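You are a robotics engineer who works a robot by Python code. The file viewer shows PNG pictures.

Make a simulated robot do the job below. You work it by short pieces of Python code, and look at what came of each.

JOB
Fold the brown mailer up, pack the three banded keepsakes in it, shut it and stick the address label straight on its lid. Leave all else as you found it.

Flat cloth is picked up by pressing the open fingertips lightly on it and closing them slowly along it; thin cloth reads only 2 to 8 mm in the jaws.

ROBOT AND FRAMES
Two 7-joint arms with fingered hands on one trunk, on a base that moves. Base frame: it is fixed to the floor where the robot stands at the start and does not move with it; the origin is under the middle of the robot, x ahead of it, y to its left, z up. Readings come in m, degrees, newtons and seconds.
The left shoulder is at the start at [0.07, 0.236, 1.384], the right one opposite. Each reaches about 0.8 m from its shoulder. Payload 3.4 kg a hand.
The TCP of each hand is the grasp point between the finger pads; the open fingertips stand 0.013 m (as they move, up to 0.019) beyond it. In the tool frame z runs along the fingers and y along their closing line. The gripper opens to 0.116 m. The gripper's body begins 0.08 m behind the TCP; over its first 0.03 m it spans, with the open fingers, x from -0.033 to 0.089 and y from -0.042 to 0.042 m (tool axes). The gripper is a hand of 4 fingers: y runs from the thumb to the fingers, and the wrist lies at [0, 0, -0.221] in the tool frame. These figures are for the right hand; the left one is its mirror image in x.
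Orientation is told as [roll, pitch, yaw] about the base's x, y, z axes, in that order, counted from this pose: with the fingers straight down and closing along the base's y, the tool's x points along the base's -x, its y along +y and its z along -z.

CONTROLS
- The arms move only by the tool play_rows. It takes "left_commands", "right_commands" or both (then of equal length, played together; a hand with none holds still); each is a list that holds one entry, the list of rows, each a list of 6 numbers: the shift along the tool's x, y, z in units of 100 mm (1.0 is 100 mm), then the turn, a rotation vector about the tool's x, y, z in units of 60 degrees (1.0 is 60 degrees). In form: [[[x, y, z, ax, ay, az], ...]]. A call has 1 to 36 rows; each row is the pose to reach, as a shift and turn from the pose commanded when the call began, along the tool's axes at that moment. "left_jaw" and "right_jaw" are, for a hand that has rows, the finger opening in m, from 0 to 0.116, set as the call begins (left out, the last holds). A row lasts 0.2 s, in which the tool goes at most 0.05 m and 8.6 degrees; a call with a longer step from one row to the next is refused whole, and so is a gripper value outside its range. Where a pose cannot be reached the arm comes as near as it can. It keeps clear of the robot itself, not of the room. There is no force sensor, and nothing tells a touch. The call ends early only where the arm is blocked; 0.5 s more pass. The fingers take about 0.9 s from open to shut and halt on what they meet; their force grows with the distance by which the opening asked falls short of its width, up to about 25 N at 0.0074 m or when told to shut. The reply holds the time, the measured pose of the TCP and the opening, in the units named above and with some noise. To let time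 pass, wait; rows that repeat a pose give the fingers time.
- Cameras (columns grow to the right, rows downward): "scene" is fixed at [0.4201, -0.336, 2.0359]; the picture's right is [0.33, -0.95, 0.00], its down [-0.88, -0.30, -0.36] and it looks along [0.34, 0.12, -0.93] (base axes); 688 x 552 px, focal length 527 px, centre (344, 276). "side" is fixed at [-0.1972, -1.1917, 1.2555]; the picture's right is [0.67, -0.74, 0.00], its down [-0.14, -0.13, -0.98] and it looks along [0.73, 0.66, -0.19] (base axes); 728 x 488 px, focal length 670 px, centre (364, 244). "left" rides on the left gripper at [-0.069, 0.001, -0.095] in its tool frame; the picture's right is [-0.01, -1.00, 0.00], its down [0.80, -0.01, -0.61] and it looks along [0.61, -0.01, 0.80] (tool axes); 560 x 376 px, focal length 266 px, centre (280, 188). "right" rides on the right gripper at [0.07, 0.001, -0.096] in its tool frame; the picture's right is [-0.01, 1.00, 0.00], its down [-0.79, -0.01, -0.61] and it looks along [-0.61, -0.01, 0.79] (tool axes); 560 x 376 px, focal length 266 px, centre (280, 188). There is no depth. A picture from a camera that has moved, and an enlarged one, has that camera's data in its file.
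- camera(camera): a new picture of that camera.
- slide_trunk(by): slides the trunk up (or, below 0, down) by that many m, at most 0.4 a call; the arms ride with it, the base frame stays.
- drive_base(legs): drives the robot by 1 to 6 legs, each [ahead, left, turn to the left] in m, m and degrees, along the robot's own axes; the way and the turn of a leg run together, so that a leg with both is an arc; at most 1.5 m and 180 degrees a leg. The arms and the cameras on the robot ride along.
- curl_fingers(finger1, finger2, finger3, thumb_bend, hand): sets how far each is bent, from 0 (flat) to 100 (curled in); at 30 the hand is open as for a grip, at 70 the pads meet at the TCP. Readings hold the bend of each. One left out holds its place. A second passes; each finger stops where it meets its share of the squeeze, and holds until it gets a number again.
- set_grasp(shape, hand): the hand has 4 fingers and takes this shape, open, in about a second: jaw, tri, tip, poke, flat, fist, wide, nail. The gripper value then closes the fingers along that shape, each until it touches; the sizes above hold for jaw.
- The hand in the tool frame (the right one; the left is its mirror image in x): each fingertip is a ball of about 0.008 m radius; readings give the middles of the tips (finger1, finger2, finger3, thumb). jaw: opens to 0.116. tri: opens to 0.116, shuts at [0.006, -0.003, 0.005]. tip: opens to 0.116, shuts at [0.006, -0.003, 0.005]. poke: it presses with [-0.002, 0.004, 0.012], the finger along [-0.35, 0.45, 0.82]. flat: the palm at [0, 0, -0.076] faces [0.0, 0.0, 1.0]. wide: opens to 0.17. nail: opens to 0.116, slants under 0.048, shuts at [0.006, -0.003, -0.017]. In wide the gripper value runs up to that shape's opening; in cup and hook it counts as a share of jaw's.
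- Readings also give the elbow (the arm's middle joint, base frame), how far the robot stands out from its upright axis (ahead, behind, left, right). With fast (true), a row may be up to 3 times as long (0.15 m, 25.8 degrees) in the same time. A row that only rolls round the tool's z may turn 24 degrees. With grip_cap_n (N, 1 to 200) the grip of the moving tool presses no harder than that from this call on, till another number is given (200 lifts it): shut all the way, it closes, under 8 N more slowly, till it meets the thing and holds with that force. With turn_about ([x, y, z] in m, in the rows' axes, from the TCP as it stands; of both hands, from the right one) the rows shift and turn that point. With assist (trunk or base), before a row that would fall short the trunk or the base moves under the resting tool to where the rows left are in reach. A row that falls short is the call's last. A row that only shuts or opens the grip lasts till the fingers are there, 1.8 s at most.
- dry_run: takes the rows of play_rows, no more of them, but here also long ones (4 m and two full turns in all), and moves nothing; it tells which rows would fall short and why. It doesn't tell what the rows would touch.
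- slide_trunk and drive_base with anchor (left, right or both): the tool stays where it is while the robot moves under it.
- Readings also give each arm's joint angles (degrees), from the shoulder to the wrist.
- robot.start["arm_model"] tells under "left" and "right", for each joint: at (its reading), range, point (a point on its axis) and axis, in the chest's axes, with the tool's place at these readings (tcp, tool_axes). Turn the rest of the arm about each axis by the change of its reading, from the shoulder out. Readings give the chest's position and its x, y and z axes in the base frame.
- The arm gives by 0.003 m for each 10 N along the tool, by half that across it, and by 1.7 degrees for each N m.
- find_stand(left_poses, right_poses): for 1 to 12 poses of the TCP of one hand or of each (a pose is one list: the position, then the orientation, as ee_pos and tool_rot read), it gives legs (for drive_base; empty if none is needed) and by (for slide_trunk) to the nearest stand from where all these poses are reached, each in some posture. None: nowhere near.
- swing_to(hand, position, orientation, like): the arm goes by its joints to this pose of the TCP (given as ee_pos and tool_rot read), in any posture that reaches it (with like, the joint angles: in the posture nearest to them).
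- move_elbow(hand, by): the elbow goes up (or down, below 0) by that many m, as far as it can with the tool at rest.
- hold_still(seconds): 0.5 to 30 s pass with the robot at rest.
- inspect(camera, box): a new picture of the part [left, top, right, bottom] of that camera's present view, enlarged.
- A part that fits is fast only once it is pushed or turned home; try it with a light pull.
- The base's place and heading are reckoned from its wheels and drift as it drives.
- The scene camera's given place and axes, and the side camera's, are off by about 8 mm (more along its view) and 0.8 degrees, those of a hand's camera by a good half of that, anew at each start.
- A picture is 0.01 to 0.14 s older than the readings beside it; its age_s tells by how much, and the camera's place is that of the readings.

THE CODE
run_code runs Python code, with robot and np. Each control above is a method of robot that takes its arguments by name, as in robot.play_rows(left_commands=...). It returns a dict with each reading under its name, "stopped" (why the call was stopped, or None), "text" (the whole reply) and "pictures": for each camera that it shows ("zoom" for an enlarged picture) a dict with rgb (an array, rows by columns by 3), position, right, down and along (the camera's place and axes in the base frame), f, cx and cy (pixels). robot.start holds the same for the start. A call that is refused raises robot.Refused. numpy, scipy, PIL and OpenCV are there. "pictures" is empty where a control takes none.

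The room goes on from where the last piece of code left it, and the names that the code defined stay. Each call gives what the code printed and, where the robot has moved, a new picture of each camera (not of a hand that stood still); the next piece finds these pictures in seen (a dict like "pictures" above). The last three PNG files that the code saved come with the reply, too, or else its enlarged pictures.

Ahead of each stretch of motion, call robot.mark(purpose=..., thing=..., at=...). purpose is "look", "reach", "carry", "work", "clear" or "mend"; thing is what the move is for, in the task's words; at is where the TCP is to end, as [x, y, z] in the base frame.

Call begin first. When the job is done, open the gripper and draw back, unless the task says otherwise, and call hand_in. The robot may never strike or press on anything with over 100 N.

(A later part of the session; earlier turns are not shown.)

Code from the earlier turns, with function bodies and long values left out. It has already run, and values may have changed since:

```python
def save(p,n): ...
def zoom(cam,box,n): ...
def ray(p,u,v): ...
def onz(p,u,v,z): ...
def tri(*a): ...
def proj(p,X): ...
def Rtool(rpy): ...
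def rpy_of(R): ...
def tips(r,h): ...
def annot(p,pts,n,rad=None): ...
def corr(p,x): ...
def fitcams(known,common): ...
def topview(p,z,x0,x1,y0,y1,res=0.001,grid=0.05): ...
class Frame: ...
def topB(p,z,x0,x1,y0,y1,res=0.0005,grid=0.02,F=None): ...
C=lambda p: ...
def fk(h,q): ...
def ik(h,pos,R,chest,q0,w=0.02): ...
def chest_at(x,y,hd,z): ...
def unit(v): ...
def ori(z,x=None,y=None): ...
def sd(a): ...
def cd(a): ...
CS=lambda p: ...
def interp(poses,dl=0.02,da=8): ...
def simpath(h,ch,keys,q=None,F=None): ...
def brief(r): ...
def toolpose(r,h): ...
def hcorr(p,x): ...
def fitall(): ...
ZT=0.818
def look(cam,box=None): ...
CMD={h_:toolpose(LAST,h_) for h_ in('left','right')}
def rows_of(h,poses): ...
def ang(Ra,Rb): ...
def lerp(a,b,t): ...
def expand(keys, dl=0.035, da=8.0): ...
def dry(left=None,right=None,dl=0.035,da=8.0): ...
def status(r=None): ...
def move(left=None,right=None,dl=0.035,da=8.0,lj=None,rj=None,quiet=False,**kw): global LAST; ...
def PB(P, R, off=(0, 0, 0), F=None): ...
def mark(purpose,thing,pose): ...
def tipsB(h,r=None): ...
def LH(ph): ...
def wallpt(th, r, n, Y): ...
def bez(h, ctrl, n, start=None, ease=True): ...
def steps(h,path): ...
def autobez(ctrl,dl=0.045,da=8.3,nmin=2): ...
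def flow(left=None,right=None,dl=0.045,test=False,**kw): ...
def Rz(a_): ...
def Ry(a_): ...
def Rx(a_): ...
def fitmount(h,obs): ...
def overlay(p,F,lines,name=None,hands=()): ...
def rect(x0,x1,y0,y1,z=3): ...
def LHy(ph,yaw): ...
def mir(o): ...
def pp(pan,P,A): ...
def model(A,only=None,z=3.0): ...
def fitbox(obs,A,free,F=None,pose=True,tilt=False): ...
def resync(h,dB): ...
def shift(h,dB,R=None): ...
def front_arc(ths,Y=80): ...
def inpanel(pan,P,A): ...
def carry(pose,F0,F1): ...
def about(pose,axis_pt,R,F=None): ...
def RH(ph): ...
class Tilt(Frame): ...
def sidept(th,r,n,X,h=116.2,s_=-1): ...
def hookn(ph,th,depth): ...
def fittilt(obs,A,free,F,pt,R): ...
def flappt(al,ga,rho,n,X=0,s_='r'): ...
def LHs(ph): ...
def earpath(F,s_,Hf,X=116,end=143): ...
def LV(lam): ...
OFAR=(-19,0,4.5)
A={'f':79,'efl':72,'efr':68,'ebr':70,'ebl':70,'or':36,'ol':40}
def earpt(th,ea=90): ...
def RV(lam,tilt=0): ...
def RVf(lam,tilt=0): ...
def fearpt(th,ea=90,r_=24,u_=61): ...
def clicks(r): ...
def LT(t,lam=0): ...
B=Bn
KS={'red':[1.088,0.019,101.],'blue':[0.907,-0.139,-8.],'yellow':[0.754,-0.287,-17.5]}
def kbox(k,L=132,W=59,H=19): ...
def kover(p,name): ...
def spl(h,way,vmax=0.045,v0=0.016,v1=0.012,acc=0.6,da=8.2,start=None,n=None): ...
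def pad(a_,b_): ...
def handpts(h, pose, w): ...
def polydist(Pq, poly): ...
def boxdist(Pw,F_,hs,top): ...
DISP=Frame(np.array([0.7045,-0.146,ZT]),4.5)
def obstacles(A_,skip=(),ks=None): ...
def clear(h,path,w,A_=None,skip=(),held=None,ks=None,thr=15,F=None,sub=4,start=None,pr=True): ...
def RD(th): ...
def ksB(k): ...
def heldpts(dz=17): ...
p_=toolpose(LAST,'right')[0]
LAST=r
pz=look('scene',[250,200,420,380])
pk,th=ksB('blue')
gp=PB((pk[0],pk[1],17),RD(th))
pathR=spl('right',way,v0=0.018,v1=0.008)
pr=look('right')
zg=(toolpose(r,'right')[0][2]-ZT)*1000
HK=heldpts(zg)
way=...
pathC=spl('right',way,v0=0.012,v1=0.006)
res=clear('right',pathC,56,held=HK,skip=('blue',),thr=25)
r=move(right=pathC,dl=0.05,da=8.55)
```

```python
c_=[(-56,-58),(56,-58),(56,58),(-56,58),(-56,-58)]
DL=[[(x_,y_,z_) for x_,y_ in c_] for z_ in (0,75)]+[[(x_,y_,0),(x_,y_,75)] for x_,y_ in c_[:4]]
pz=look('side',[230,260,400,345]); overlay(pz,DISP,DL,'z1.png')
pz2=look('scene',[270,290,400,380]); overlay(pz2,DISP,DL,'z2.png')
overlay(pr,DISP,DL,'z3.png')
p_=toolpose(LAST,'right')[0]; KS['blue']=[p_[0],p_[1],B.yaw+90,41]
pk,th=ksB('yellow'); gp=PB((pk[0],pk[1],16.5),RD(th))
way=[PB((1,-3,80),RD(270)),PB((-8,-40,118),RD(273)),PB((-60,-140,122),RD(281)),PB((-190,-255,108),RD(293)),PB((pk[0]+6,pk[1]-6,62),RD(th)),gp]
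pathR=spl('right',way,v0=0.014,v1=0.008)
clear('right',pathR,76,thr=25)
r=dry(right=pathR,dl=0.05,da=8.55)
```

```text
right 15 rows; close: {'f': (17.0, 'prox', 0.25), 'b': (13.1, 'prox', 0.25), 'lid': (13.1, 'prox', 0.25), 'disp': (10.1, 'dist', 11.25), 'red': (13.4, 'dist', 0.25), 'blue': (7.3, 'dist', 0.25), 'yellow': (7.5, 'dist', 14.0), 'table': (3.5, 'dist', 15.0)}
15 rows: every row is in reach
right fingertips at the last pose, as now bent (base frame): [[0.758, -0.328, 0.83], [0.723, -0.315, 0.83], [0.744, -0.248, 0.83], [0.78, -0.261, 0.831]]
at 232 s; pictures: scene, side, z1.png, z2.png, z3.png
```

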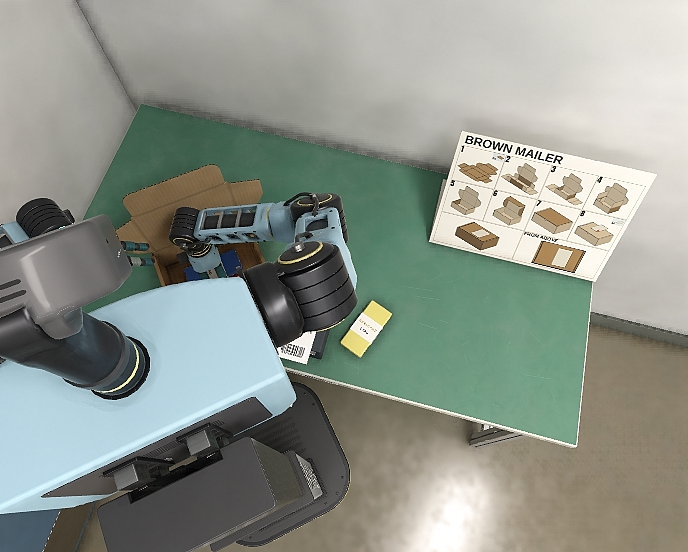

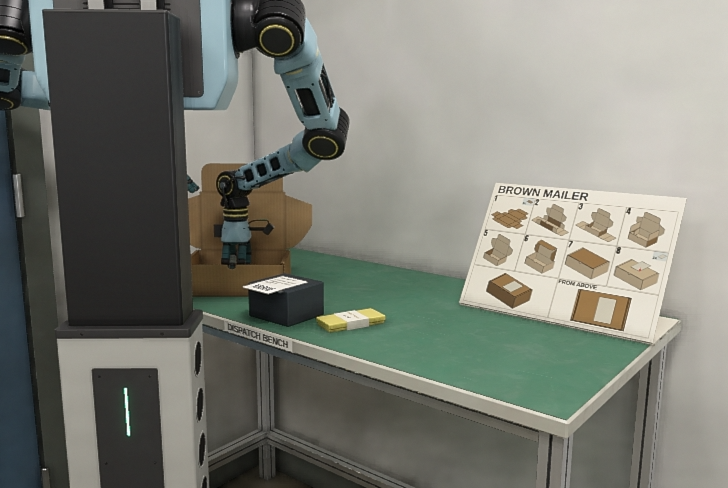

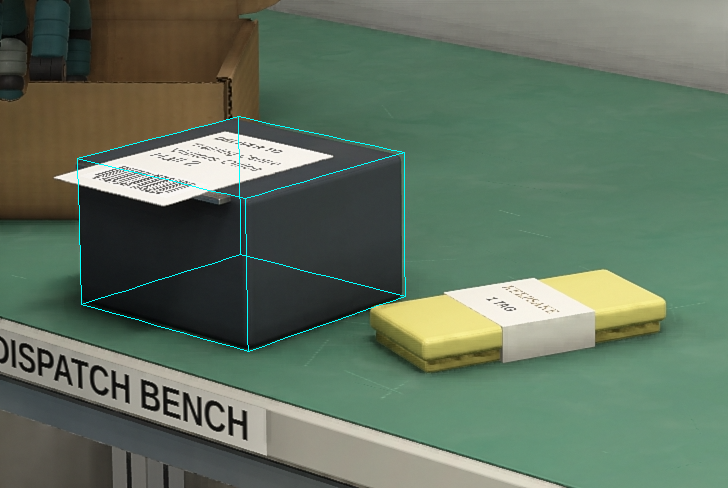

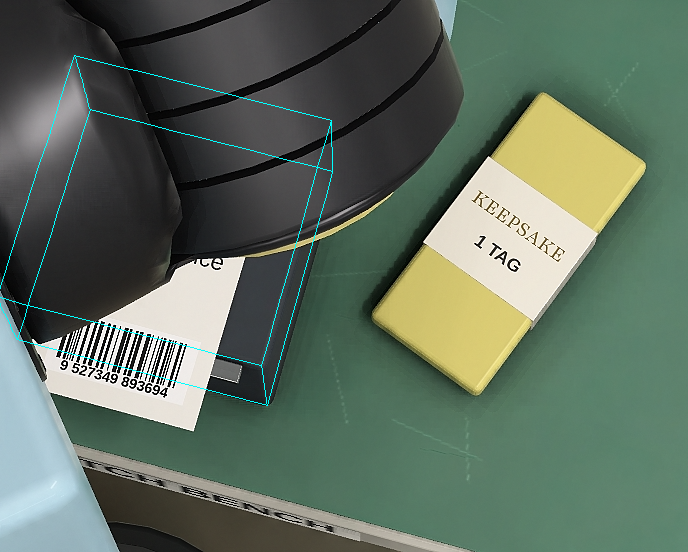

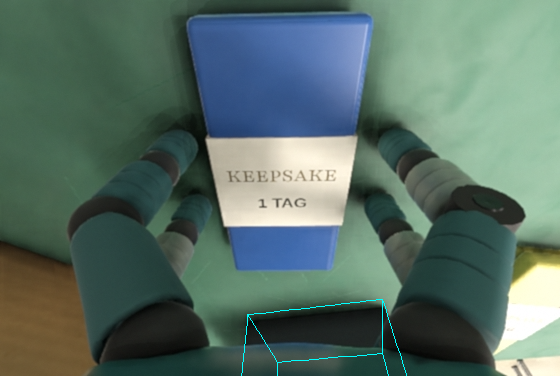

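```python
way=[PB((1,-3,80),RD(270)),PB((-8,-40,118),RD(273)),PB((-60,-145,126),RD(281)),PB((-180,-265,116),RD(293)),PB((pk[0]+10,pk[1]-11,68),RD(th)),PB((pk[0]+2,pk[1]-2,36),RD(th)),gp]
pathR=spl('right',way,v0=0.014,v1=0.008)
res=clear('right',pathR,77,thr=25)
r=dry(right=pathR,dl=0.05,da=8.55); assert 'every row' in r['text']
mark('clear','blue keepsake',CMD['right'])
r=move(right=[CMD['right']],rj=0.077,quiet=True)
mark('reach','yellow keepsake',gp)
r=move(right=pathR,dl=0.05,da=8.55)
pr=look('right'); kover(pr,'r1.png')
```

```text
right 15 rows; close: {'f': (16.9, 'prox', 0.25), 'b': (13.0, 'prox', 0.25), 'lid': (13.0, 'prox', 0.25), 'disp': (16.6, 'prox', 15.0), 'red': (13.8, 'dist', 0.25), 'blue': (7.8, 'dist', 0.25), 'yellow': (8.2, 'dist', 14.25), 'table': (3.5, 'dist', 15.0)}
15 rows: every row is in reach
right fingertips at the last pose, as now bent (base frame): [[0.758, -0.328, 0.83], [0.723, -0.315, 0.83], [0.744, -0.248, 0.83], [0.78, -0.261, 0.831]]
t 236.8 stopped None
left B [-14.  188.3 234.6] err(B) [-0.  -1.7  0.6] aerr [-0.1  0.  -0.1] open 0.1696 q [64, 37, -85, 110, -113, 87, -18] elb [0.3453, 0.3551, 1.3015]
right B [-287.3 -273.5   17.4] err(B) [-1.9  1.7  0.9] aerr [-0.   0.1 -0.3] open 0.0775 q [1, 80, -82, 112, -164, 33, 48] elb [0.813, -0.4113, 1.329]
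at 237 s; pictures: scene, right, side, r1.png
```

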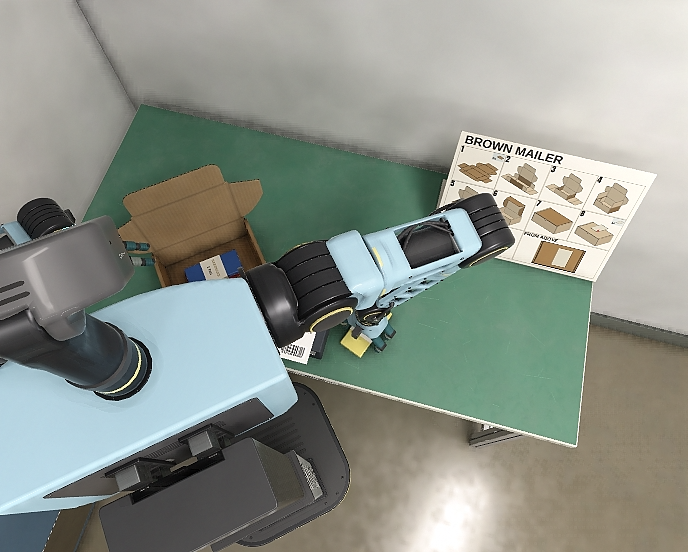

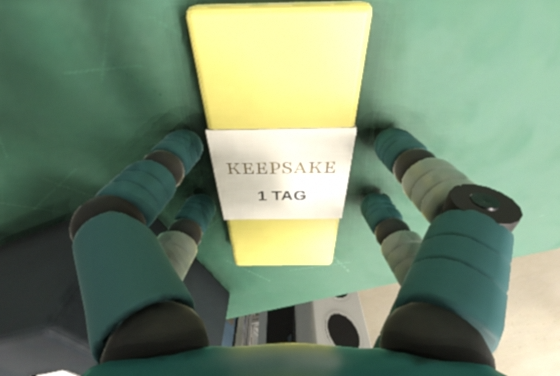

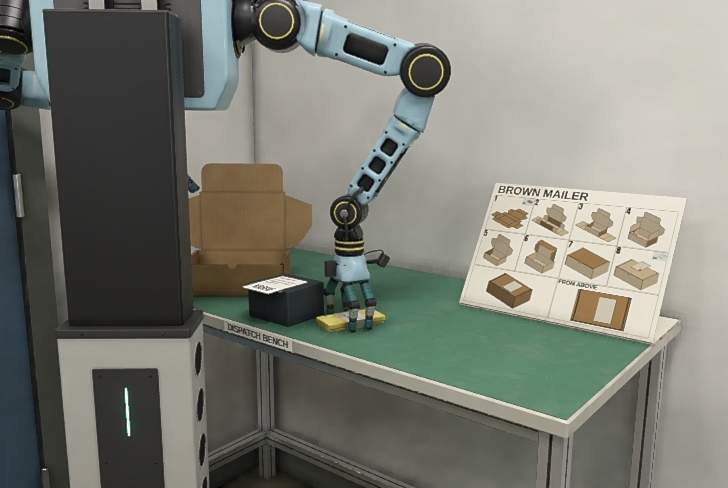

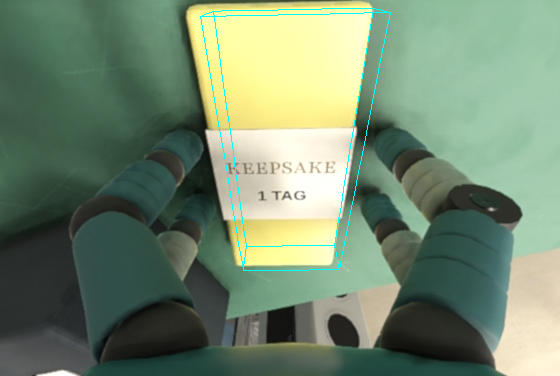

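```python
r=move(right=[gp],rj=0.0,grip_cap_n=12)
assert 0.05<r['right_opening']<0.06
zg=(toolpose(r,'right')[0][2]-ZT)*1000; print('grip height',zg, r['right_fingertips'])
HK=heldpts(zg)
way=[PB((pk[0]+4,pk[1]-4,45),RD(th)),PB((pk[0]+30,pk[1]-16,88),RD(th)),PB((-165,-270,122),RD(292)),PB((-50,-170,133),RD(281)),PB((-5,-70,131),RD(272)),PB((1,-10,114),RD(270)),PB((2,1,88),RD(270)),PB((2,1,3+38+zg+1.0),RD(270))]
pathC=spl('right',way,v0=0.012,v1=0.006)
res=clear('right',pathC,56,held=HK,skip=('yellow',),thr=25)
r=dry(right=pathC,dl=0.05,da=8.55); assert 'every row' in r['text'] and all(v[0]>9 for k,v in res.items() if k not in('table','red','base','blue'))
mark('carry','yellow keepsake',pathC[-1])
r=move(right=pathC,dl=0.05,da=8.55)
```

```text
t 238.5 stopped None
left B [-13.9 188.3 234.5] err(B) [ 0.1 -1.7  0.5] aerr [-0.1  0.  -0.1] open 0.1696 q [64, 37, -85, 110, -113, 87, -18] elb [0.3453, 0.3551, 1.3015]
right B [-287.3 -273.4   17.1] err(B) [-1.9  1.9  0.6] aerr [-0.   0.1 -0.3] open 0.0538 q [1, 80, -82, 112, -164, 33, 48] elb [0.8144, -0.4129, 1.3268]
grip height 17.100000000000005 [[0.019, 0.0365, 0.0046], [-0.0187, 0.0375, 0.0053], [-0.0185, -0.0337, 0.0049], [0.0191, -0.0338, 0.0051]]
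right 16 rows; close: {'f': (23.8, 'prox', 16.0), 'b': (20.4, 'prox', 16.0), 'lid': (17.0, 'prox', 16.0), 'disp': (11.1, 'held', 3.5), 'red': (20.0, 'held', 16.0), 'blue': (1.0, 'held', 16.0), 'table': (3.4, 'held', 0.25)}
16 rows: every row is in reach
right fingertips at the last pose, as now bent (base frame): [[0.753, 0.072, 0.873], [0.727, 0.1, 0.873], [0.778, 0.149, 0.873], [0.804, 0.122, 0.874]]
t 243.0 stopped None
left B [-13.7 188.4 233.7] err(B) [ 0.3 -1.6 -0.3] aerr [-0.2  0.  -0.1] open 0.1696 q [64, 37, -85, 110, -113, 87, -18] elb [0.3453, 0.3551, 1.3015]
right B [ 2.6  1.6 59.7] err(B) [0.6 0.6 0.6] aerr [ 0.   0.2 -0.1] open 0.0 q [32, 22, -67, 81, -141, 78, 54] elb [0.7845, -0.1801, 1.1861]
at 243 s; pictures: scene, right, side
```

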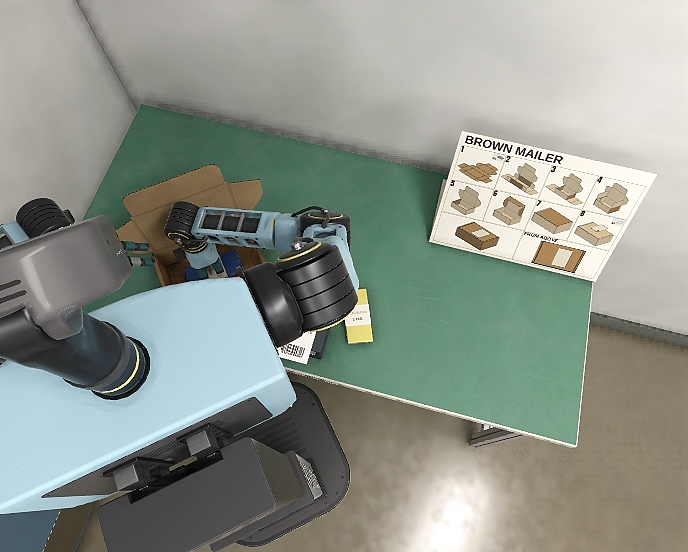

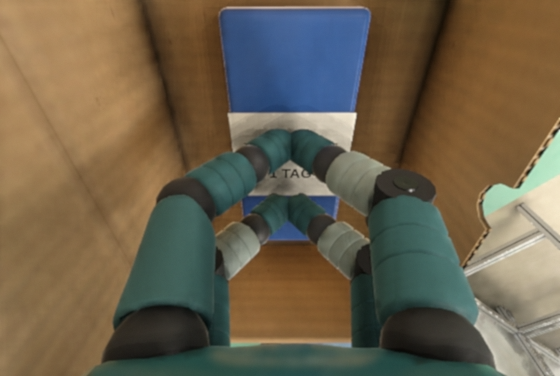

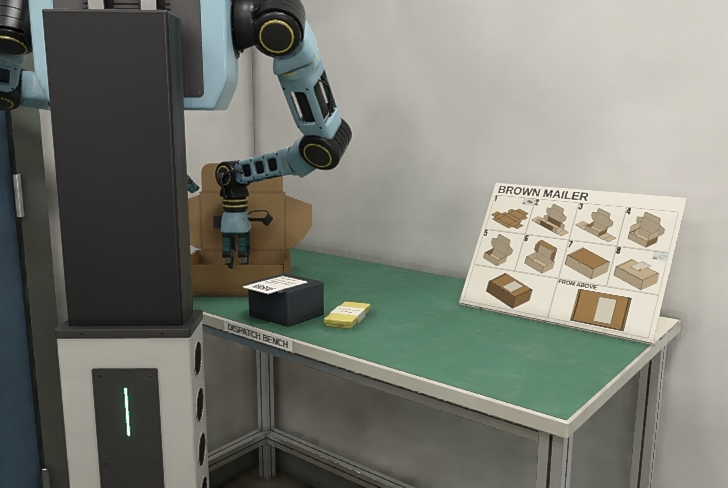

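```python
pz=look('side',[230,260,400,345]); overlay(pz,DISP,DL,'z1.png')
pz2=look('scene',[270,275,400,375]); overlay(pz2,DISP,DL,'z2.png')
pz3=look('side',[310,290,385,340]); save(pz3,'z3.png')
print(LAST['text'][:1200])
```

```text
t: 243.0
left_ee_pos: [0.6264, 0.235, 1.0517]
left_tool_rot: [-0.2, 0.0, 44.0]
left_opening: 0.1696
left_shape: wide
left_bend: [0.0, 0.0, 0.0, 0.0]
left_fingertips: [[-0.0193, 0.0944, -0.0133], [0.0196, 0.0929, -0.0133], [0.0195, -0.0951, -0.0145], [-0.0178, -0.0933, -0.0141]]
left_joint angles: [64.1, 36.7, -85.3, 110.3, -113.3, 86.8, -17.5]
left_elbow: [0.3453, 0.3551, 1.3015]
right_ee_pos: [0.7681, 0.1122, 0.8777]
right_tool_rot: [0.2, 0.0, 134.0]
right_opening: 0.0
right_shape: wide
right_bend: [71.0, 71.0, 71.0, 70.0]
right_fingertips: [[0.0189, 0.0059, 0.0047], [-0.0194, 0.0052, 0.0048], [-0.0188, -0.0056, 0.0037], [0.0195, -0.0045, 0.004]]
right_joint angles: [32.4, 22.4, -67.2, 80.7, -140.8, 77.6, 53.8]
right_elbow: [0.7845, -0.1801, 1.1861]
right joints allow a turn about the tool's z of: [130.0, -240.0]
trunk travel left (down, up): [-0.911, 0.029]
robot x, y, heading: [0.4095, -0.1132, 44.9]
stands out: [0.495, 0.263, 0.438, 0.391]
chest position: [0.4108, -0.11, 1.4022]
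chest axes: [[0.7089, 0.7054, -0.0026], [-0.7054, 0.7089, -0.0001], [0.0018, 0.0019, 1.0]]
at 243 s; pictures: z1.png, z2.png, z3.png
```

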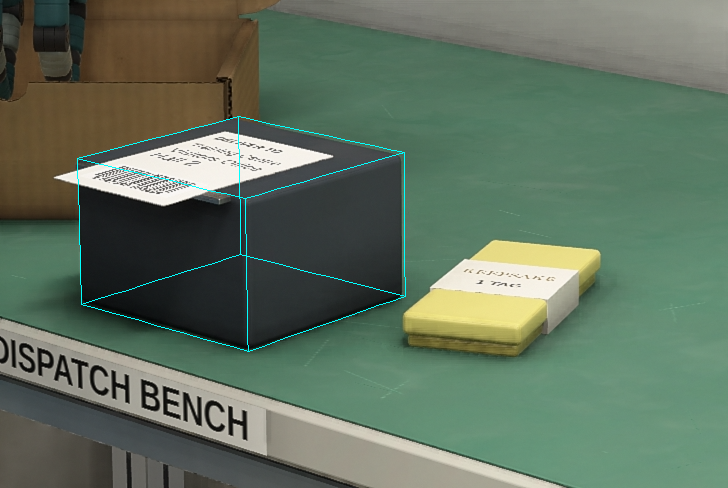

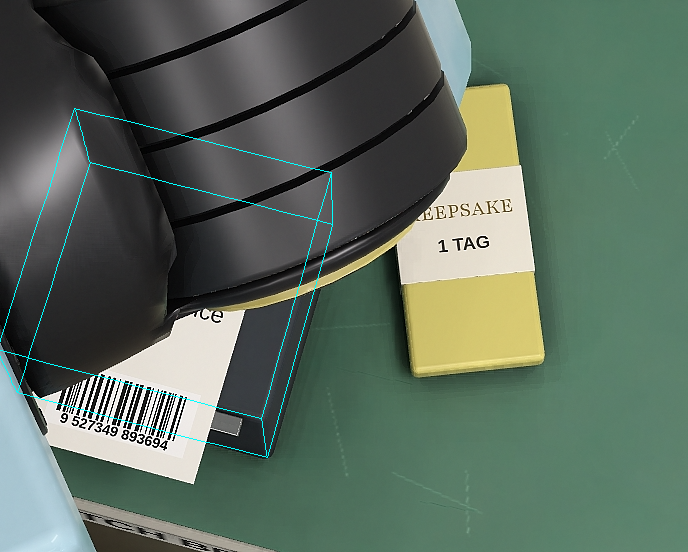

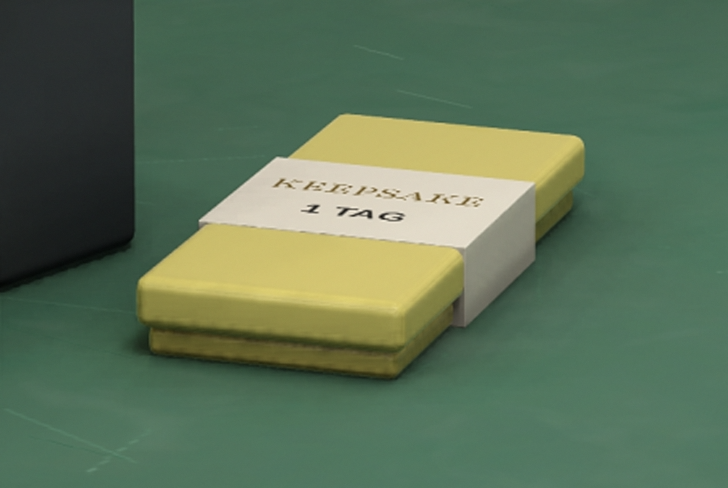

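```python
from scipy.optimize import least_squares
obs=[(pz2,(66,-29.5),(510,84)),(pz2,(-66,-29.5),(546,361)),(pz2,(-66,29.5),(412,374)),(pz3,(66,29.5),(341,112)),(pz3,(66,-29.5),(587,136)),(pz3,(-66,-29.5),(408,320)),(pz3,(-66,29.5),(134,285))]
def resid(v):
    F_=Frame(np.array([v[0],v[1],ZT]),v[2]); return np.concatenate([(np.array(proj(p_,F_.w(np.array([c_[0]*v[3],c_[1]*v[4],19])/1000))).ravel()[:2]-np.array(u_))*(1 if p_ is pz2 else 0.3) for p_,c_,u_ in obs])
s_=least_squares(resid,[0.77,-0.27,20,1,1]); print(s_.x, np.round(s_.fun,1))
KS['yellow']=list(s_.x[:3])
kover(pz2,'z2.png'); kover(pz3,'z3.png')
print(ksB('yellow'))
```

```text
[ 0.7778 -0.2573 25.2638  0.9949  1.0104] [ 0.6  0.3  0.7  0.1  1.   0.8 -0.8 -1.3  0.3 -1.3 -1.7 -5.2 -0.4 -3.2]
(array([-247.5337, -270.4808,    0.    ]), np.float64(341.15872341637055))
at 243 s; pictures: z2.png, z3.png
```

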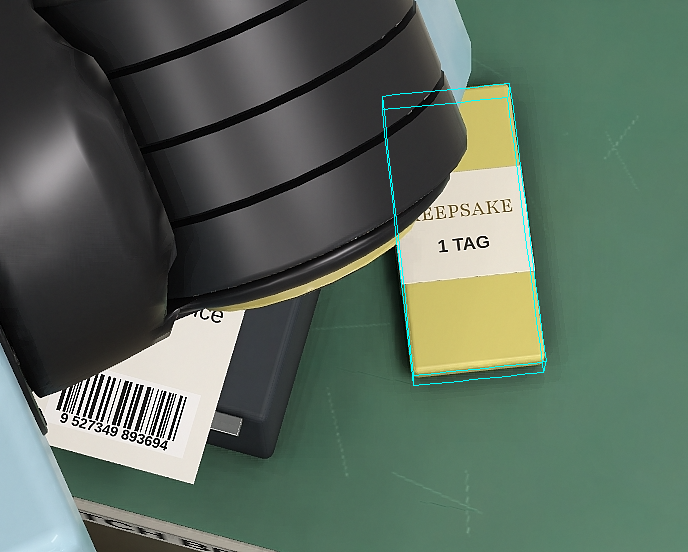

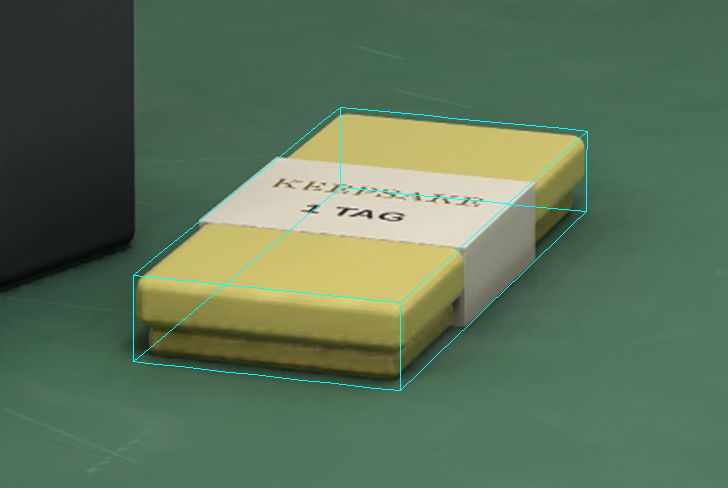

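```python
pk,th=ksB('yellow')
ux=np.array([cd(th),sd(th),0]); uy=np.array([-sd(th),cd(th),0])
for c_,off,w_ in[(0,-19,108),(5,-19,108),(8,-21,112),(3,-21,114)]:
    g_=PB(pk+ux*c_+uy*off+[0,0,15.5],RD(th)); print(c_,off,w_,end=' '); clear('right',[g_],w_,start=g_,thr=30)
pg=pk+ux*4+uy*-19
way=[PB((0,-3,92),RD(272)),PB((-10,-45,122),RD(279)),PB((-62,-155,130),RD(298)),PB((-165,-272,120),RD(324)),PB(pg+[6,-8,78],RD(th-2)),PB(pg+[0,0,44],RD(th))]
pathR=spl('right',way,v0=0.014,v1=0.010,vmax=0.04)
res=clear('right',pathR,lambda t:min(112,26*t+10),thr=25)
r=dry(right=pathR+[PB(pg+[0,0,15.5],RD(th))],dl=0.05,da=8.55)
```

```text
0 -19 108 right 1 rows; close: {'disp': (7.3, 'prox', 1.0), 'yellow': (4.2, 'dist', 1.0), 'table': (2.5, 'dist', 0.25)}
5 -19 108 right 1 rows; close: {'disp': (9.4, 'prox', 0.25), 'yellow': (4.2, 'dist', 1.0), 'table': (2.5, 'dist', 0.25)}
8 -21 112 right 1 rows; close: {'disp': (11.9, 'dist', 1.0), 'yellow': (3.9, 'dist', 0.25), 'table': (2.5, 'dist', 0.25)}
3 -21 114 right 1 rows; close: {'disp': (8.0, 'dist', 1.0), 'yellow': (4.8, 'dist', 1.0), 'table': (2.5, 'dist', 0.25)}
right 15 rows; close: {'lid': (22.8, 'prox', 1.75), 'disp': (5.3, 'dist', 12.5), 'blue': (9.6, 'dist', 0.25), 'yellow': (17.2, 'dist', 15.0)}
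16 rows: every row is in reach
right fingertips at the last pose, as now bent (base frame): [[0.807, -0.27, 0.829], [0.772, -0.285, 0.83], [0.768, -0.276, 0.83], [0.803, -0.261, 0.83]]
at 243 s; pictures: scene, side
```

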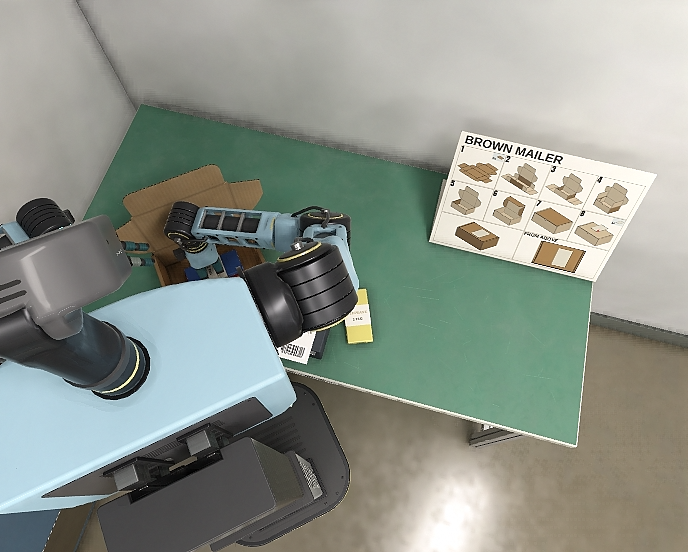

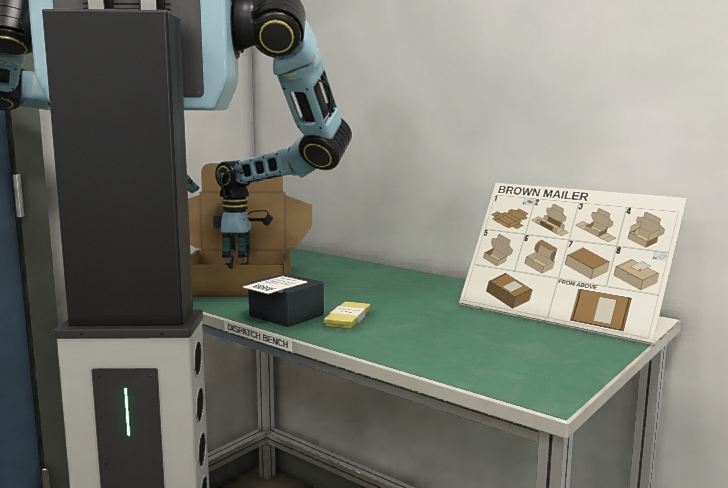

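```python
pg=pk+ux*7+uy*-20
way=[PB((0,-3,92),RD(272)),PB((-10,-45,122),RD(279)),PB((-60,-160,132),RD(298)),PB((-160,-290,124),RD(324)),PB(pg-uy*20+ux*6+[0,0,86],RD(th-2)),PB(pg-uy*5+[0,0,44],RD(th))]
pathR=spl('right',way,v0=0.014,v1=0.010,vmax=0.04)
res=clear('right',pathR,lambda t:min(112,26*t+10),thr=30)
r=dry(right=pathR,dl=0.05,da=8.55); assert 'every row' in r['text'] and res['disp'][0]>13
mark('mend','yellow keepsake',pathR[-1])
r=move(right=pathR,dl=0.05,da=8.55,rj=0.112)
pr=look('right'); kover(pr,'r1.png'); overlay(pr,DISP,DL,'r2.png')
```

```text
right 16 rows; close: {'b': (29.4, 'prox', 0.25), 'lid': (22.7, 'prox', 1.75), 'disp': (14.4, 'dist', 16.0), 'red': (28.6, 'dist', 0.25), 'blue': (9.6, 'dist', 0.25), 'yellow': (14.1, 'dist', 16.0)}
16 rows: every row is in reach
right fingertips at the last pose, as now bent (base frame): [[0.812, -0.274, 0.858], [0.777, -0.289, 0.859], [0.773, -0.28, 0.859], [0.808, -0.265, 0.859]]
t 246.8 stopped None
left B [-13.2 189.  235.3] err(B) [ 0.8 -1.   1.3] aerr [-0.1  0.  -0.1] open 0.1696 q [64, 37, -85, 110, -113, 87, -18] elb [0.3453, 0.3551, 1.3015]
right B [-251.9 -294.8   43.3] err(B) [-2.9  1.6 -0.7] aerr [-0.1  0.1  0. ] open 0.1119 q [6, 85, -81, 114, -151, 32, -6] elb [0.8211, -0.4149, 1.3545]
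at 247 s; pictures: scene, right, side, r1.png, r2.png
```

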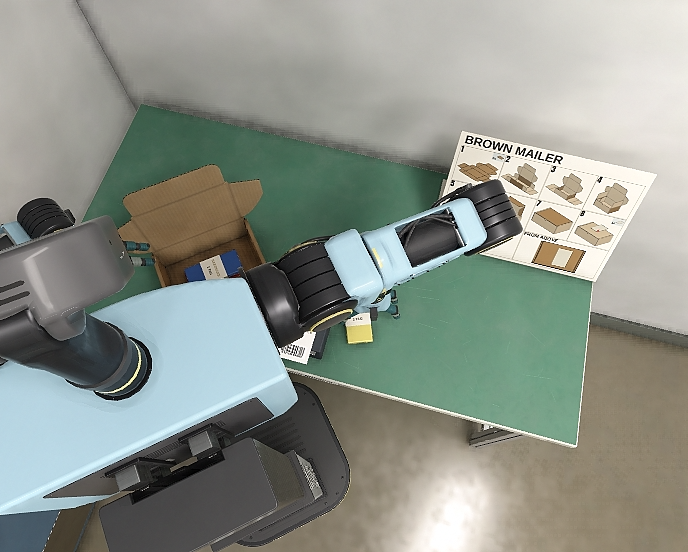

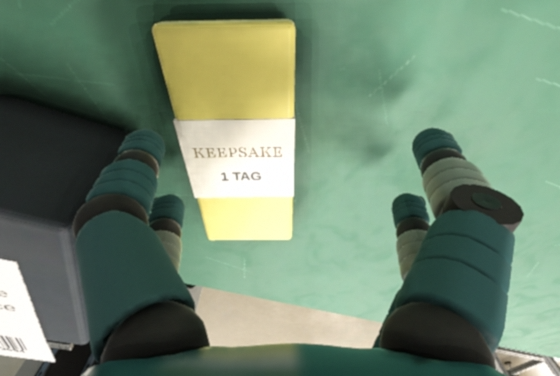

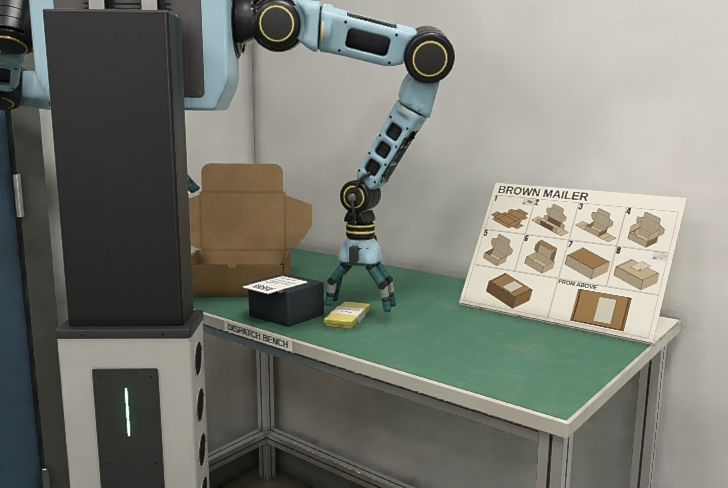

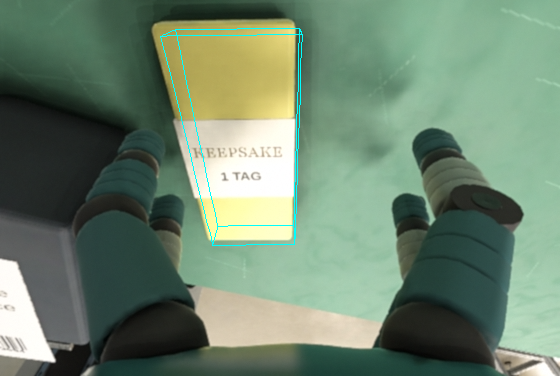

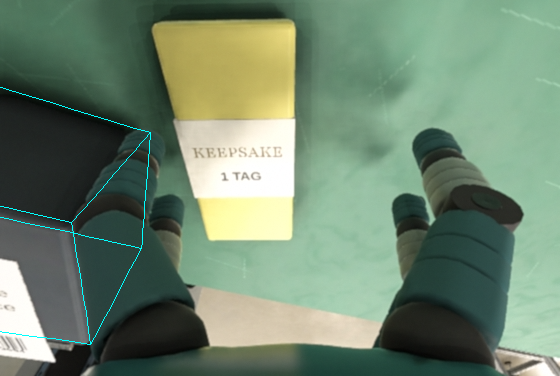

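```python
pk2=pk+ux*5+uy*3; w_=B.w(pk2/1000); KS['yellow']=[w_[0],w_[1],KS['yellow'][2]]
pg=pk+ux*9+uy*-18.5; gp=PB(pg+[0,0,15.5],RD(th))
pathR=spl('right',[PB(pg+[0,0,33],RD(th)),gp],v0=0.010,v1=0.007)
clear('right',pathR,112,thr=30)
mark('mend','yellow keepsake',gp)
r=move(right=pathR,dl=0.05,da=8.55)
r=move(right=[gp],rj=0.0,grip_cap_n=18)
print(r['right_fingertips'])
```

```text
right 3 rows; close: {'disp': (10.9, 'dist', 1.75), 'yellow': (3.4, 'dist', 3.0), 'table': (2.5, 'dist', 3.0)}
t 248.9 stopped None
left B [-13.1 189.1 235.3] err(B) [ 0.9 -0.9  1.3] aerr [-0.1  0.  -0.1] open 0.1696 q [64, 37, -85, 110, -113, 87, -18] elb [0.3453, 0.3551, 1.3015]
right B [-247.3 -289.7   15.3] err(B) [-2.3  1.2 -0.2] aerr [-0.1  0.1  0. ] open 0.1119 q [6, 79, -80, 108, -151, 32, -7] elb [0.8178, -0.4087, 1.3255]
t 251.7 stopped None
left B [-13.1 189.1 235.2] err(B) [ 0.9 -0.9  1.2] aerr [-0.1  0.  -0.1] open 0.1696 q [64, 37, -85, 110, -113, 87, -18] elb [0.3453, 0.3551, 1.3015]
right B [-247.6 -289.2   15.3] err(B) [-2.6  1.7 -0.2] aerr [-0.1  0.1  0. ] open 0.0599 q [6, 79, -80, 108, -151, 32, -7] elb [0.8178, -0.4087, 1.3255]
[[0.019, 0.0382, 0.0047], [-0.0189, 0.036, 0.0056], [-0.0183, -0.0405, 0.0051], [0.0189, -0.0383, 0.005]]
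at 252 s; pictures: scene, right, side
```

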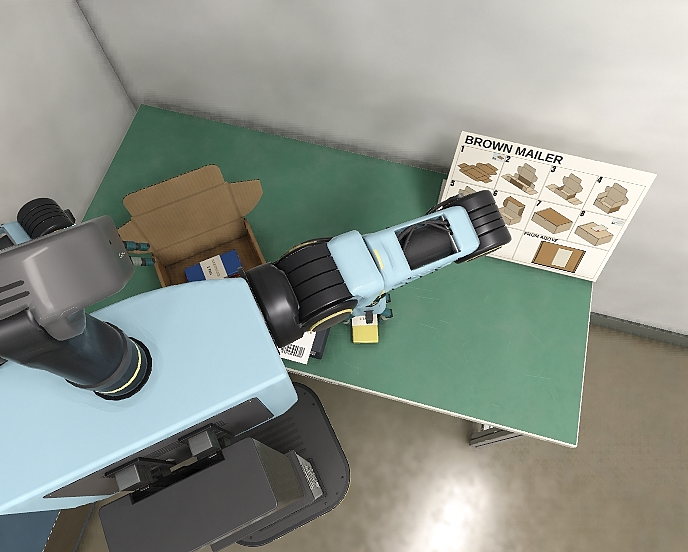

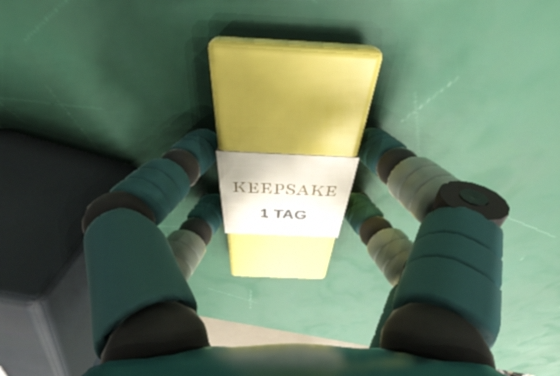

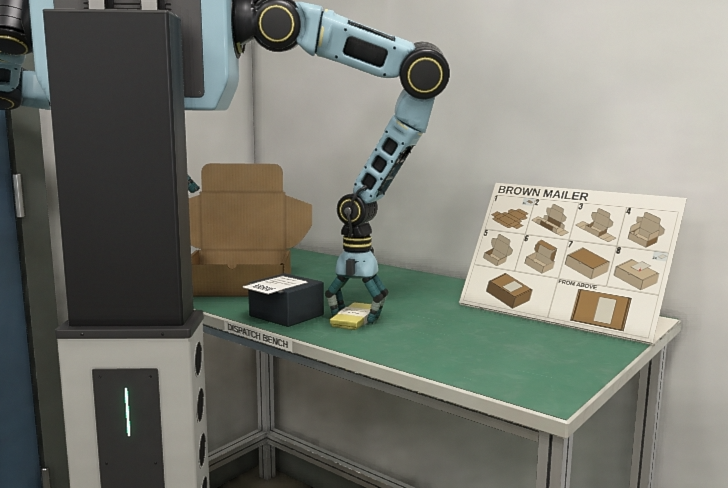

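```python
r=robot.camera(camera='right')
print(r['text'][:300], r.get('right_opening'), r.get('right_fingertips'))
if not (r.get('right_opening') or 1)<0.056:
    r=robot.hold_still(seconds=0.6); LAST=r; print(r['right_opening'], r['right_fingertips'])
pr=look('right'); save(pr,'r1.png')
```

```text
taken None None
0.0539 [[0.0186, 0.0355, 0.0054], [-0.0189, 0.033, 0.0046], [-0.0189, -0.0368, 0.0044], [0.0189, -0.0349, 0.0038]]
at 252 s; pictures: scene, right, side, r1.png
```

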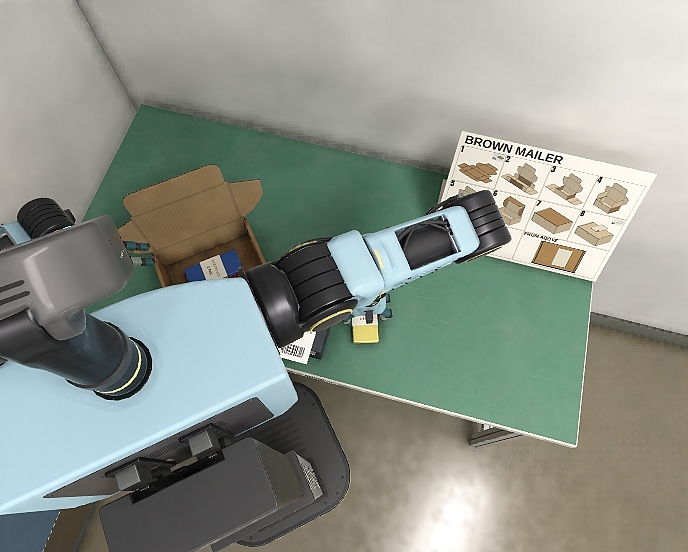

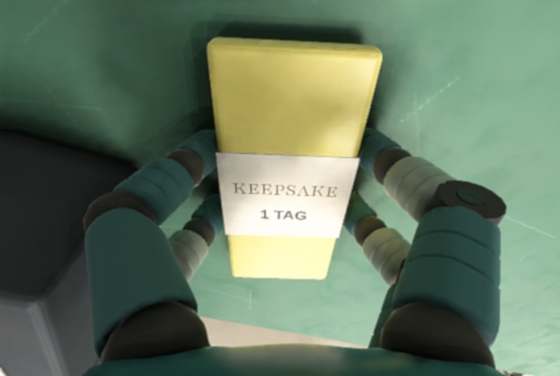

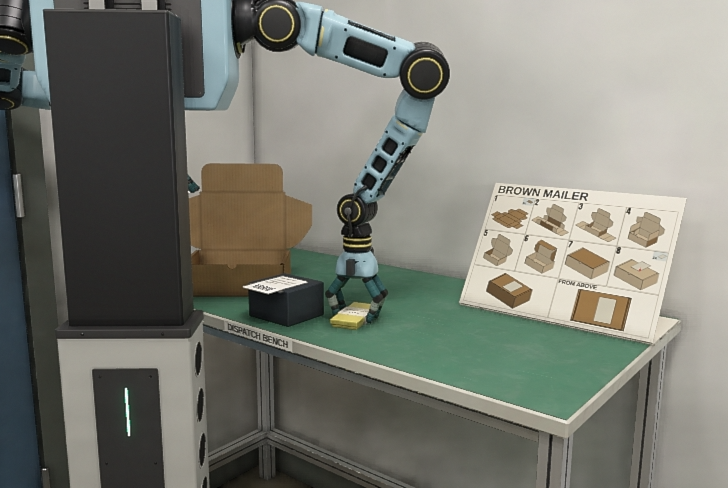

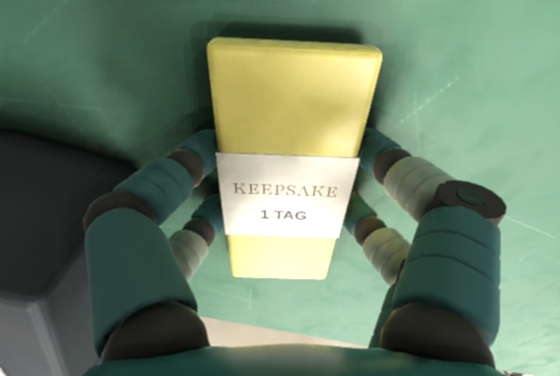

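```python
zg=15.3; HK=heldpts(zg)+[-3.5,0,0]
way=[PB(pg+[5,-4,45],RD(th)),PB((-212,-305,84),RD(th-2)),PB((-140,-298,118),RD(326)),PB((-50,-195,134),RD(297)),PB((-8,-80,132),RD(275)),PB((1,-14,114),RD(272)),PB((2,-2,88),RD(272)),PB((2,-2,3+38+zg+1.0),RD(272))]
pathC=spl('right',way,v0=0.007,v1=0.006,acc=0.2,vmax=0.036,da=6)
res=clear('right',pathC,56,held=HK,skip=('yellow',),thr=35)
r=dry(right=pathC,dl=0.05,da=8.55); assert 'every row' in r['text'] and res.get('disp',(99,))[0]>17 and all(v[0]>9 for k,v in res.items() if k not in('table','red','base','blue'))
mark('carry','yellow keepsake',pathC[-1])
r=move(right=pathC,dl=0.05,da=8.55)
```

```text
right 26 rows; close: {'f': (22.4, 'prox', 26.0), 'b': (19.0, 'prox', 26.0), 'lid': (16.2, 'prox', 26.0), 'dr': (33.9, 'prox', 17.25), 'or': (31.1, 'held', 18.75), 'sr': (29.8, 'held', 19.0), 'ir': (29.8, 'held', 19.0), 'disp': (16.9, 'prox', 0.25), 'red': (20.0, 'held', 26.0), 'blue': (1.0, 'held', 26.0), 'table': (2.1, 'held', 0.25)}
26 rows: every row is in reach
right fingertips at the last pose, as now bent (base frame): [[0.758, 0.071, 0.871], [0.732, 0.099, 0.871], [0.781, 0.149, 0.871], [0.807, 0.122, 0.872]]
Traceback (most recent call last):
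  File "code164", line 6, in <module>
    r=dry(right=pathC,dl=0.05,da=8.55); assert 'every row' in r['text'] and res.get('disp',(99,))[0]>17 and all(v[0]>9 for k,v in res.items() if k not in('table','red','base','blue'))
                                               ^^^^^^^^^^^^^^^^^^^^^^^^^^^^^^^^^^^^^^^^^^^^^^^^^^^^^^^^^^^^^^^^^^^^^^^^^^^^^^^^^^^^^^^^^^^^^^^^^^^^^^^^^^^^^^^^^^^^^^^^^^^^^^^^^^^^^^^^
AssertionError
at 252 s; pictures: scene, side
```

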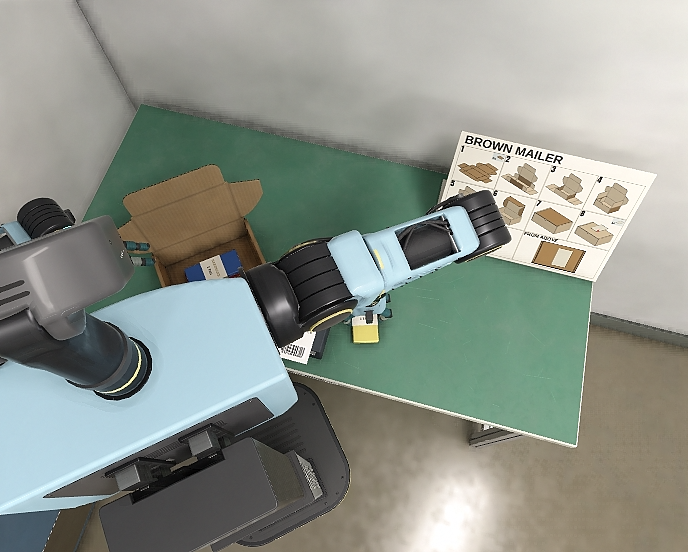

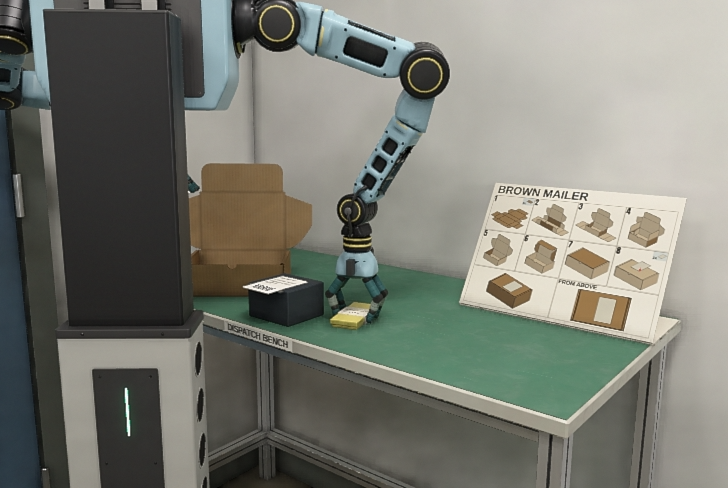

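```python
mark('carry','yellow keepsake',pathC[-1])
r=move(right=pathC,dl=0.05,da=8.55)
```

```text
t 258.0 stopped None
left B [-13.5 191.  234.1] err(B) [0.5 1.  0.1] aerr [-0.2  0.  -0.1] open 0.1696 q [64, 37, -85, 110, -114, 86, -18] elb [0.3432, 0.3529, 1.3045]
right B [-0.  -0.6 58.8] err(B) [-2.   1.4  1.5] aerr [ 0.  -0.2  0.1] open 0.0533 q [33, 23, -69, 81, -140, 76, 53] elb [0.7918, -0.1831, 1.1929]
at 258 s; pictures: scene, right, side
```

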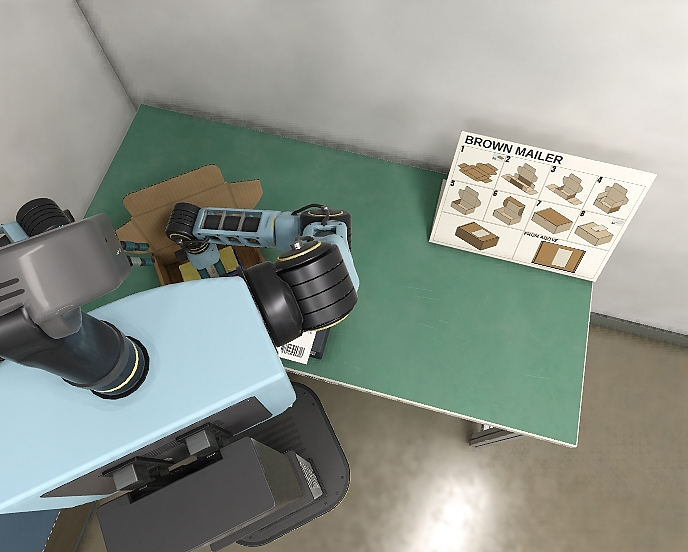

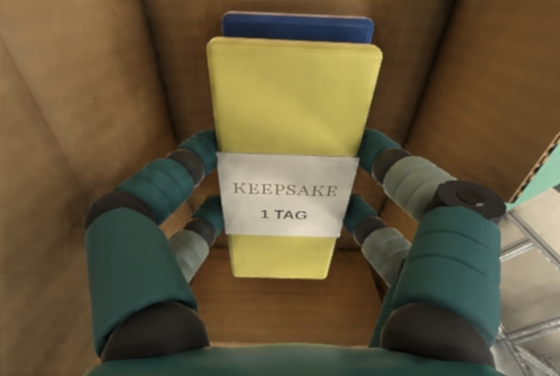

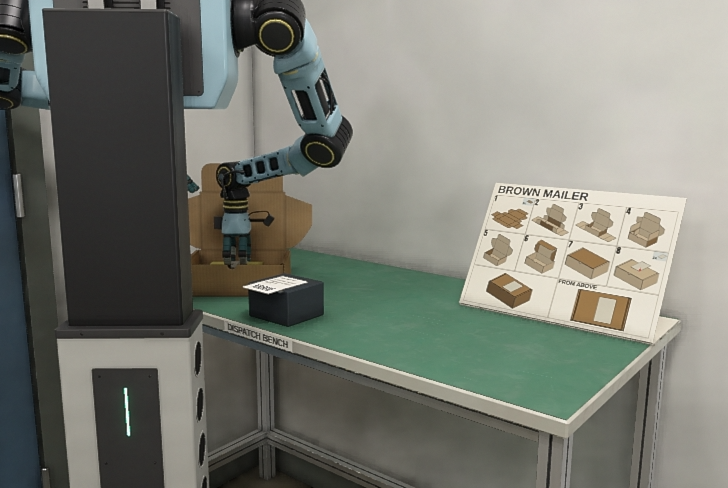

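```python
p_=toolpose(LAST,'right')[0]; KS['yellow']=[p_[0],p_[1],B.yaw+90,60]
def AA(phi=-5,th=0,tk=0,b=85,thr=None):
    A_=dict(A); A_.update(b=b,lid=phi+90-b,dl=th,dr=th if thr is None else thr,tuck=tk); return A_
def flappose(h,A_,r_=106,u_=50,gam=15,tau=0,F=None,d=(0,0,0)):
    pan='dl' if h=='left' else 'dr'; s_=1 if h=='left' else -1
    P0=np.array([154.8+r_,s_*(108.3+u_),1.5]); Q=pp(pan,[P0,P0+[1,0,0],P0+[0,s_,0],P0+[0,0,-1]],A_)
    er,eu,eo=Q[1]-Q[0],Q[2]-Q[0],Q[3]-Q[0]
    z_=-(cd(gam)*er+sd(gam)*eu); x_=cd(gam)*eu-sd(gam)*er; z_=cd(tau)*z_-sd(tau)*eo
    return PB(Q[0]+np.array(d),ori(z_,x=x_),OFAR,F)
def seq(h,gam0,gam1,tau1,phi1,r_=106,u_=50,taum=12):
    S=[];As=[]
    for t_ in np.linspace(0,1,15)[1:]:
        A_=AA(-5,100*t_); S.append(flappose(h,A_,r_,u_,gam0,taum*t_**2)); As.append(A_)
    for t_ in np.linspace(0,1,9)[1:]:
        A_=AA(-5+(phi1+5)*t_,100); S.append(flappose(h,A_,r_,u_,gam0+(gam1-gam0)*t_,taum+(tau1-taum)*t_)); As.append(A_)
    return S,As
g0={h_:flappose(h_,AA(),gam=15) for h_ in('left','right')}
hv={h_:flappose(h_,AA(),r_=146,u_=58,gam=15) for h_ in('left','right')}
for h_ in g0: print(h_,np.round(B.l(g0[h_][0])*1000),np.round(B.l(hv[h_][0])*1000))
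for gam1,tau1,phi1 in[(15,25,40),(0,25,42)]:
    SL,As=seq('left',15,gam1,tau1,phi1); SR,_=seq('right',15,gam1,tau1,phi1)
    Af=lambda t:As[min(int(np.ceil(t))-1,len(As)-1)]
    clear('left',SL,3,A_=Af,start=g0['left'],skip=('dl',),sub=1,thr=20); clear('right',SR,3,A_=Af,start=g0['right'],skip=('dr',),sub=1,thr=20)
    L_=[PB((0,195,240),RD(150)),PB((50,190,240),RD(115)),hv['left'],g0['left']]+SL
    R_=[PB((0,-20,140),RD(270)),PB((20,-170,220),RD(270)),hv['right'],g0['right']]+SR
    r=robot.dry_run(left_commands=[rows_of('left',L_)],right_commands=[rows_of('right',R_)]); print(r['text'])
```

```text
left [ 92. 178. 185.] [ 96. 186. 225.]
right [  92. -178.  185.] [  96. -186.  225.]
left 22 rows; close: {'tuck': (16.5, 'cam', 7.0), 'ol': (7.2, 'dist', 22.0), 'sl': (6.4, 'dist', 22.0), 'il': (6.4, 'dist', 22.0)}
right 22 rows; close: {'or': (7.2, 'dist', 22.0), 'sr': (6.4, 'dist', 22.0), 'ir': (6.4, 'dist', 22.0), 'disp': (12.3, 'cam', 22.0)}
left hand would fall short: row 22, 23, 24, 25, 26 (row 22: joint 5 at its end (1 is at the shoulder); short by 0.004 m and 2.0 degrees; another posture of the arm reaches the last pose; with assist the robot looks for a place from which the rows are in reach)
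left fingertips at the last pose, as now bent (base frame): [[0.623, 0.236, 0.923], [0.613, 0.215, 0.893], [0.701, 0.062, 0.959], [0.711, 0.082, 0.989]]
right fingertips at the last pose, as now bent (base frame): [[0.771, 0.03, 0.929], [0.793, 0.039, 0.959], [0.848, 0.004, 0.935], [0.826, -0.006, 0.906]]
left 22 rows; close: {'tuck': (16.5, 'cam', 7.0), 'ol': (9.6, 'dist', 22.0), 'sl': (8.3, 'dist', 22.0), 'il': (8.3, 'dist', 22.0)}
right 22 rows; close: {'or': (9.6, 'dist', 22.0), 'sr': (8.3, 'dist', 22.0), 'ir': (8.3, 'dist', 22.0)}
left hand would fall short: row 23, 24, 25, 26 (row 23: joint 5 at its end (1 is at the shoulder); short by 0.011 m and 4.0 degrees; another posture of the arm reaches the last pose; with assist the robot looks for a place from which the rows are in reach)
left fingertips at the last pose, as now bent (base frame): [[0.62, 0.232, 0.915], [0.606, 0.206, 0.891], [0.699, 0.064, 0.971], [0.714, 0.088, 0.995]]
right fingertips at the last pose, as now bent (base frame): [[0.767, 0.025, 0.934], [0.793, 0.039, 0.958], [0.845, 0.002, 0.929], [0.819, -0.012, 0.905]]
at 258 s; pictures: scene, side
```

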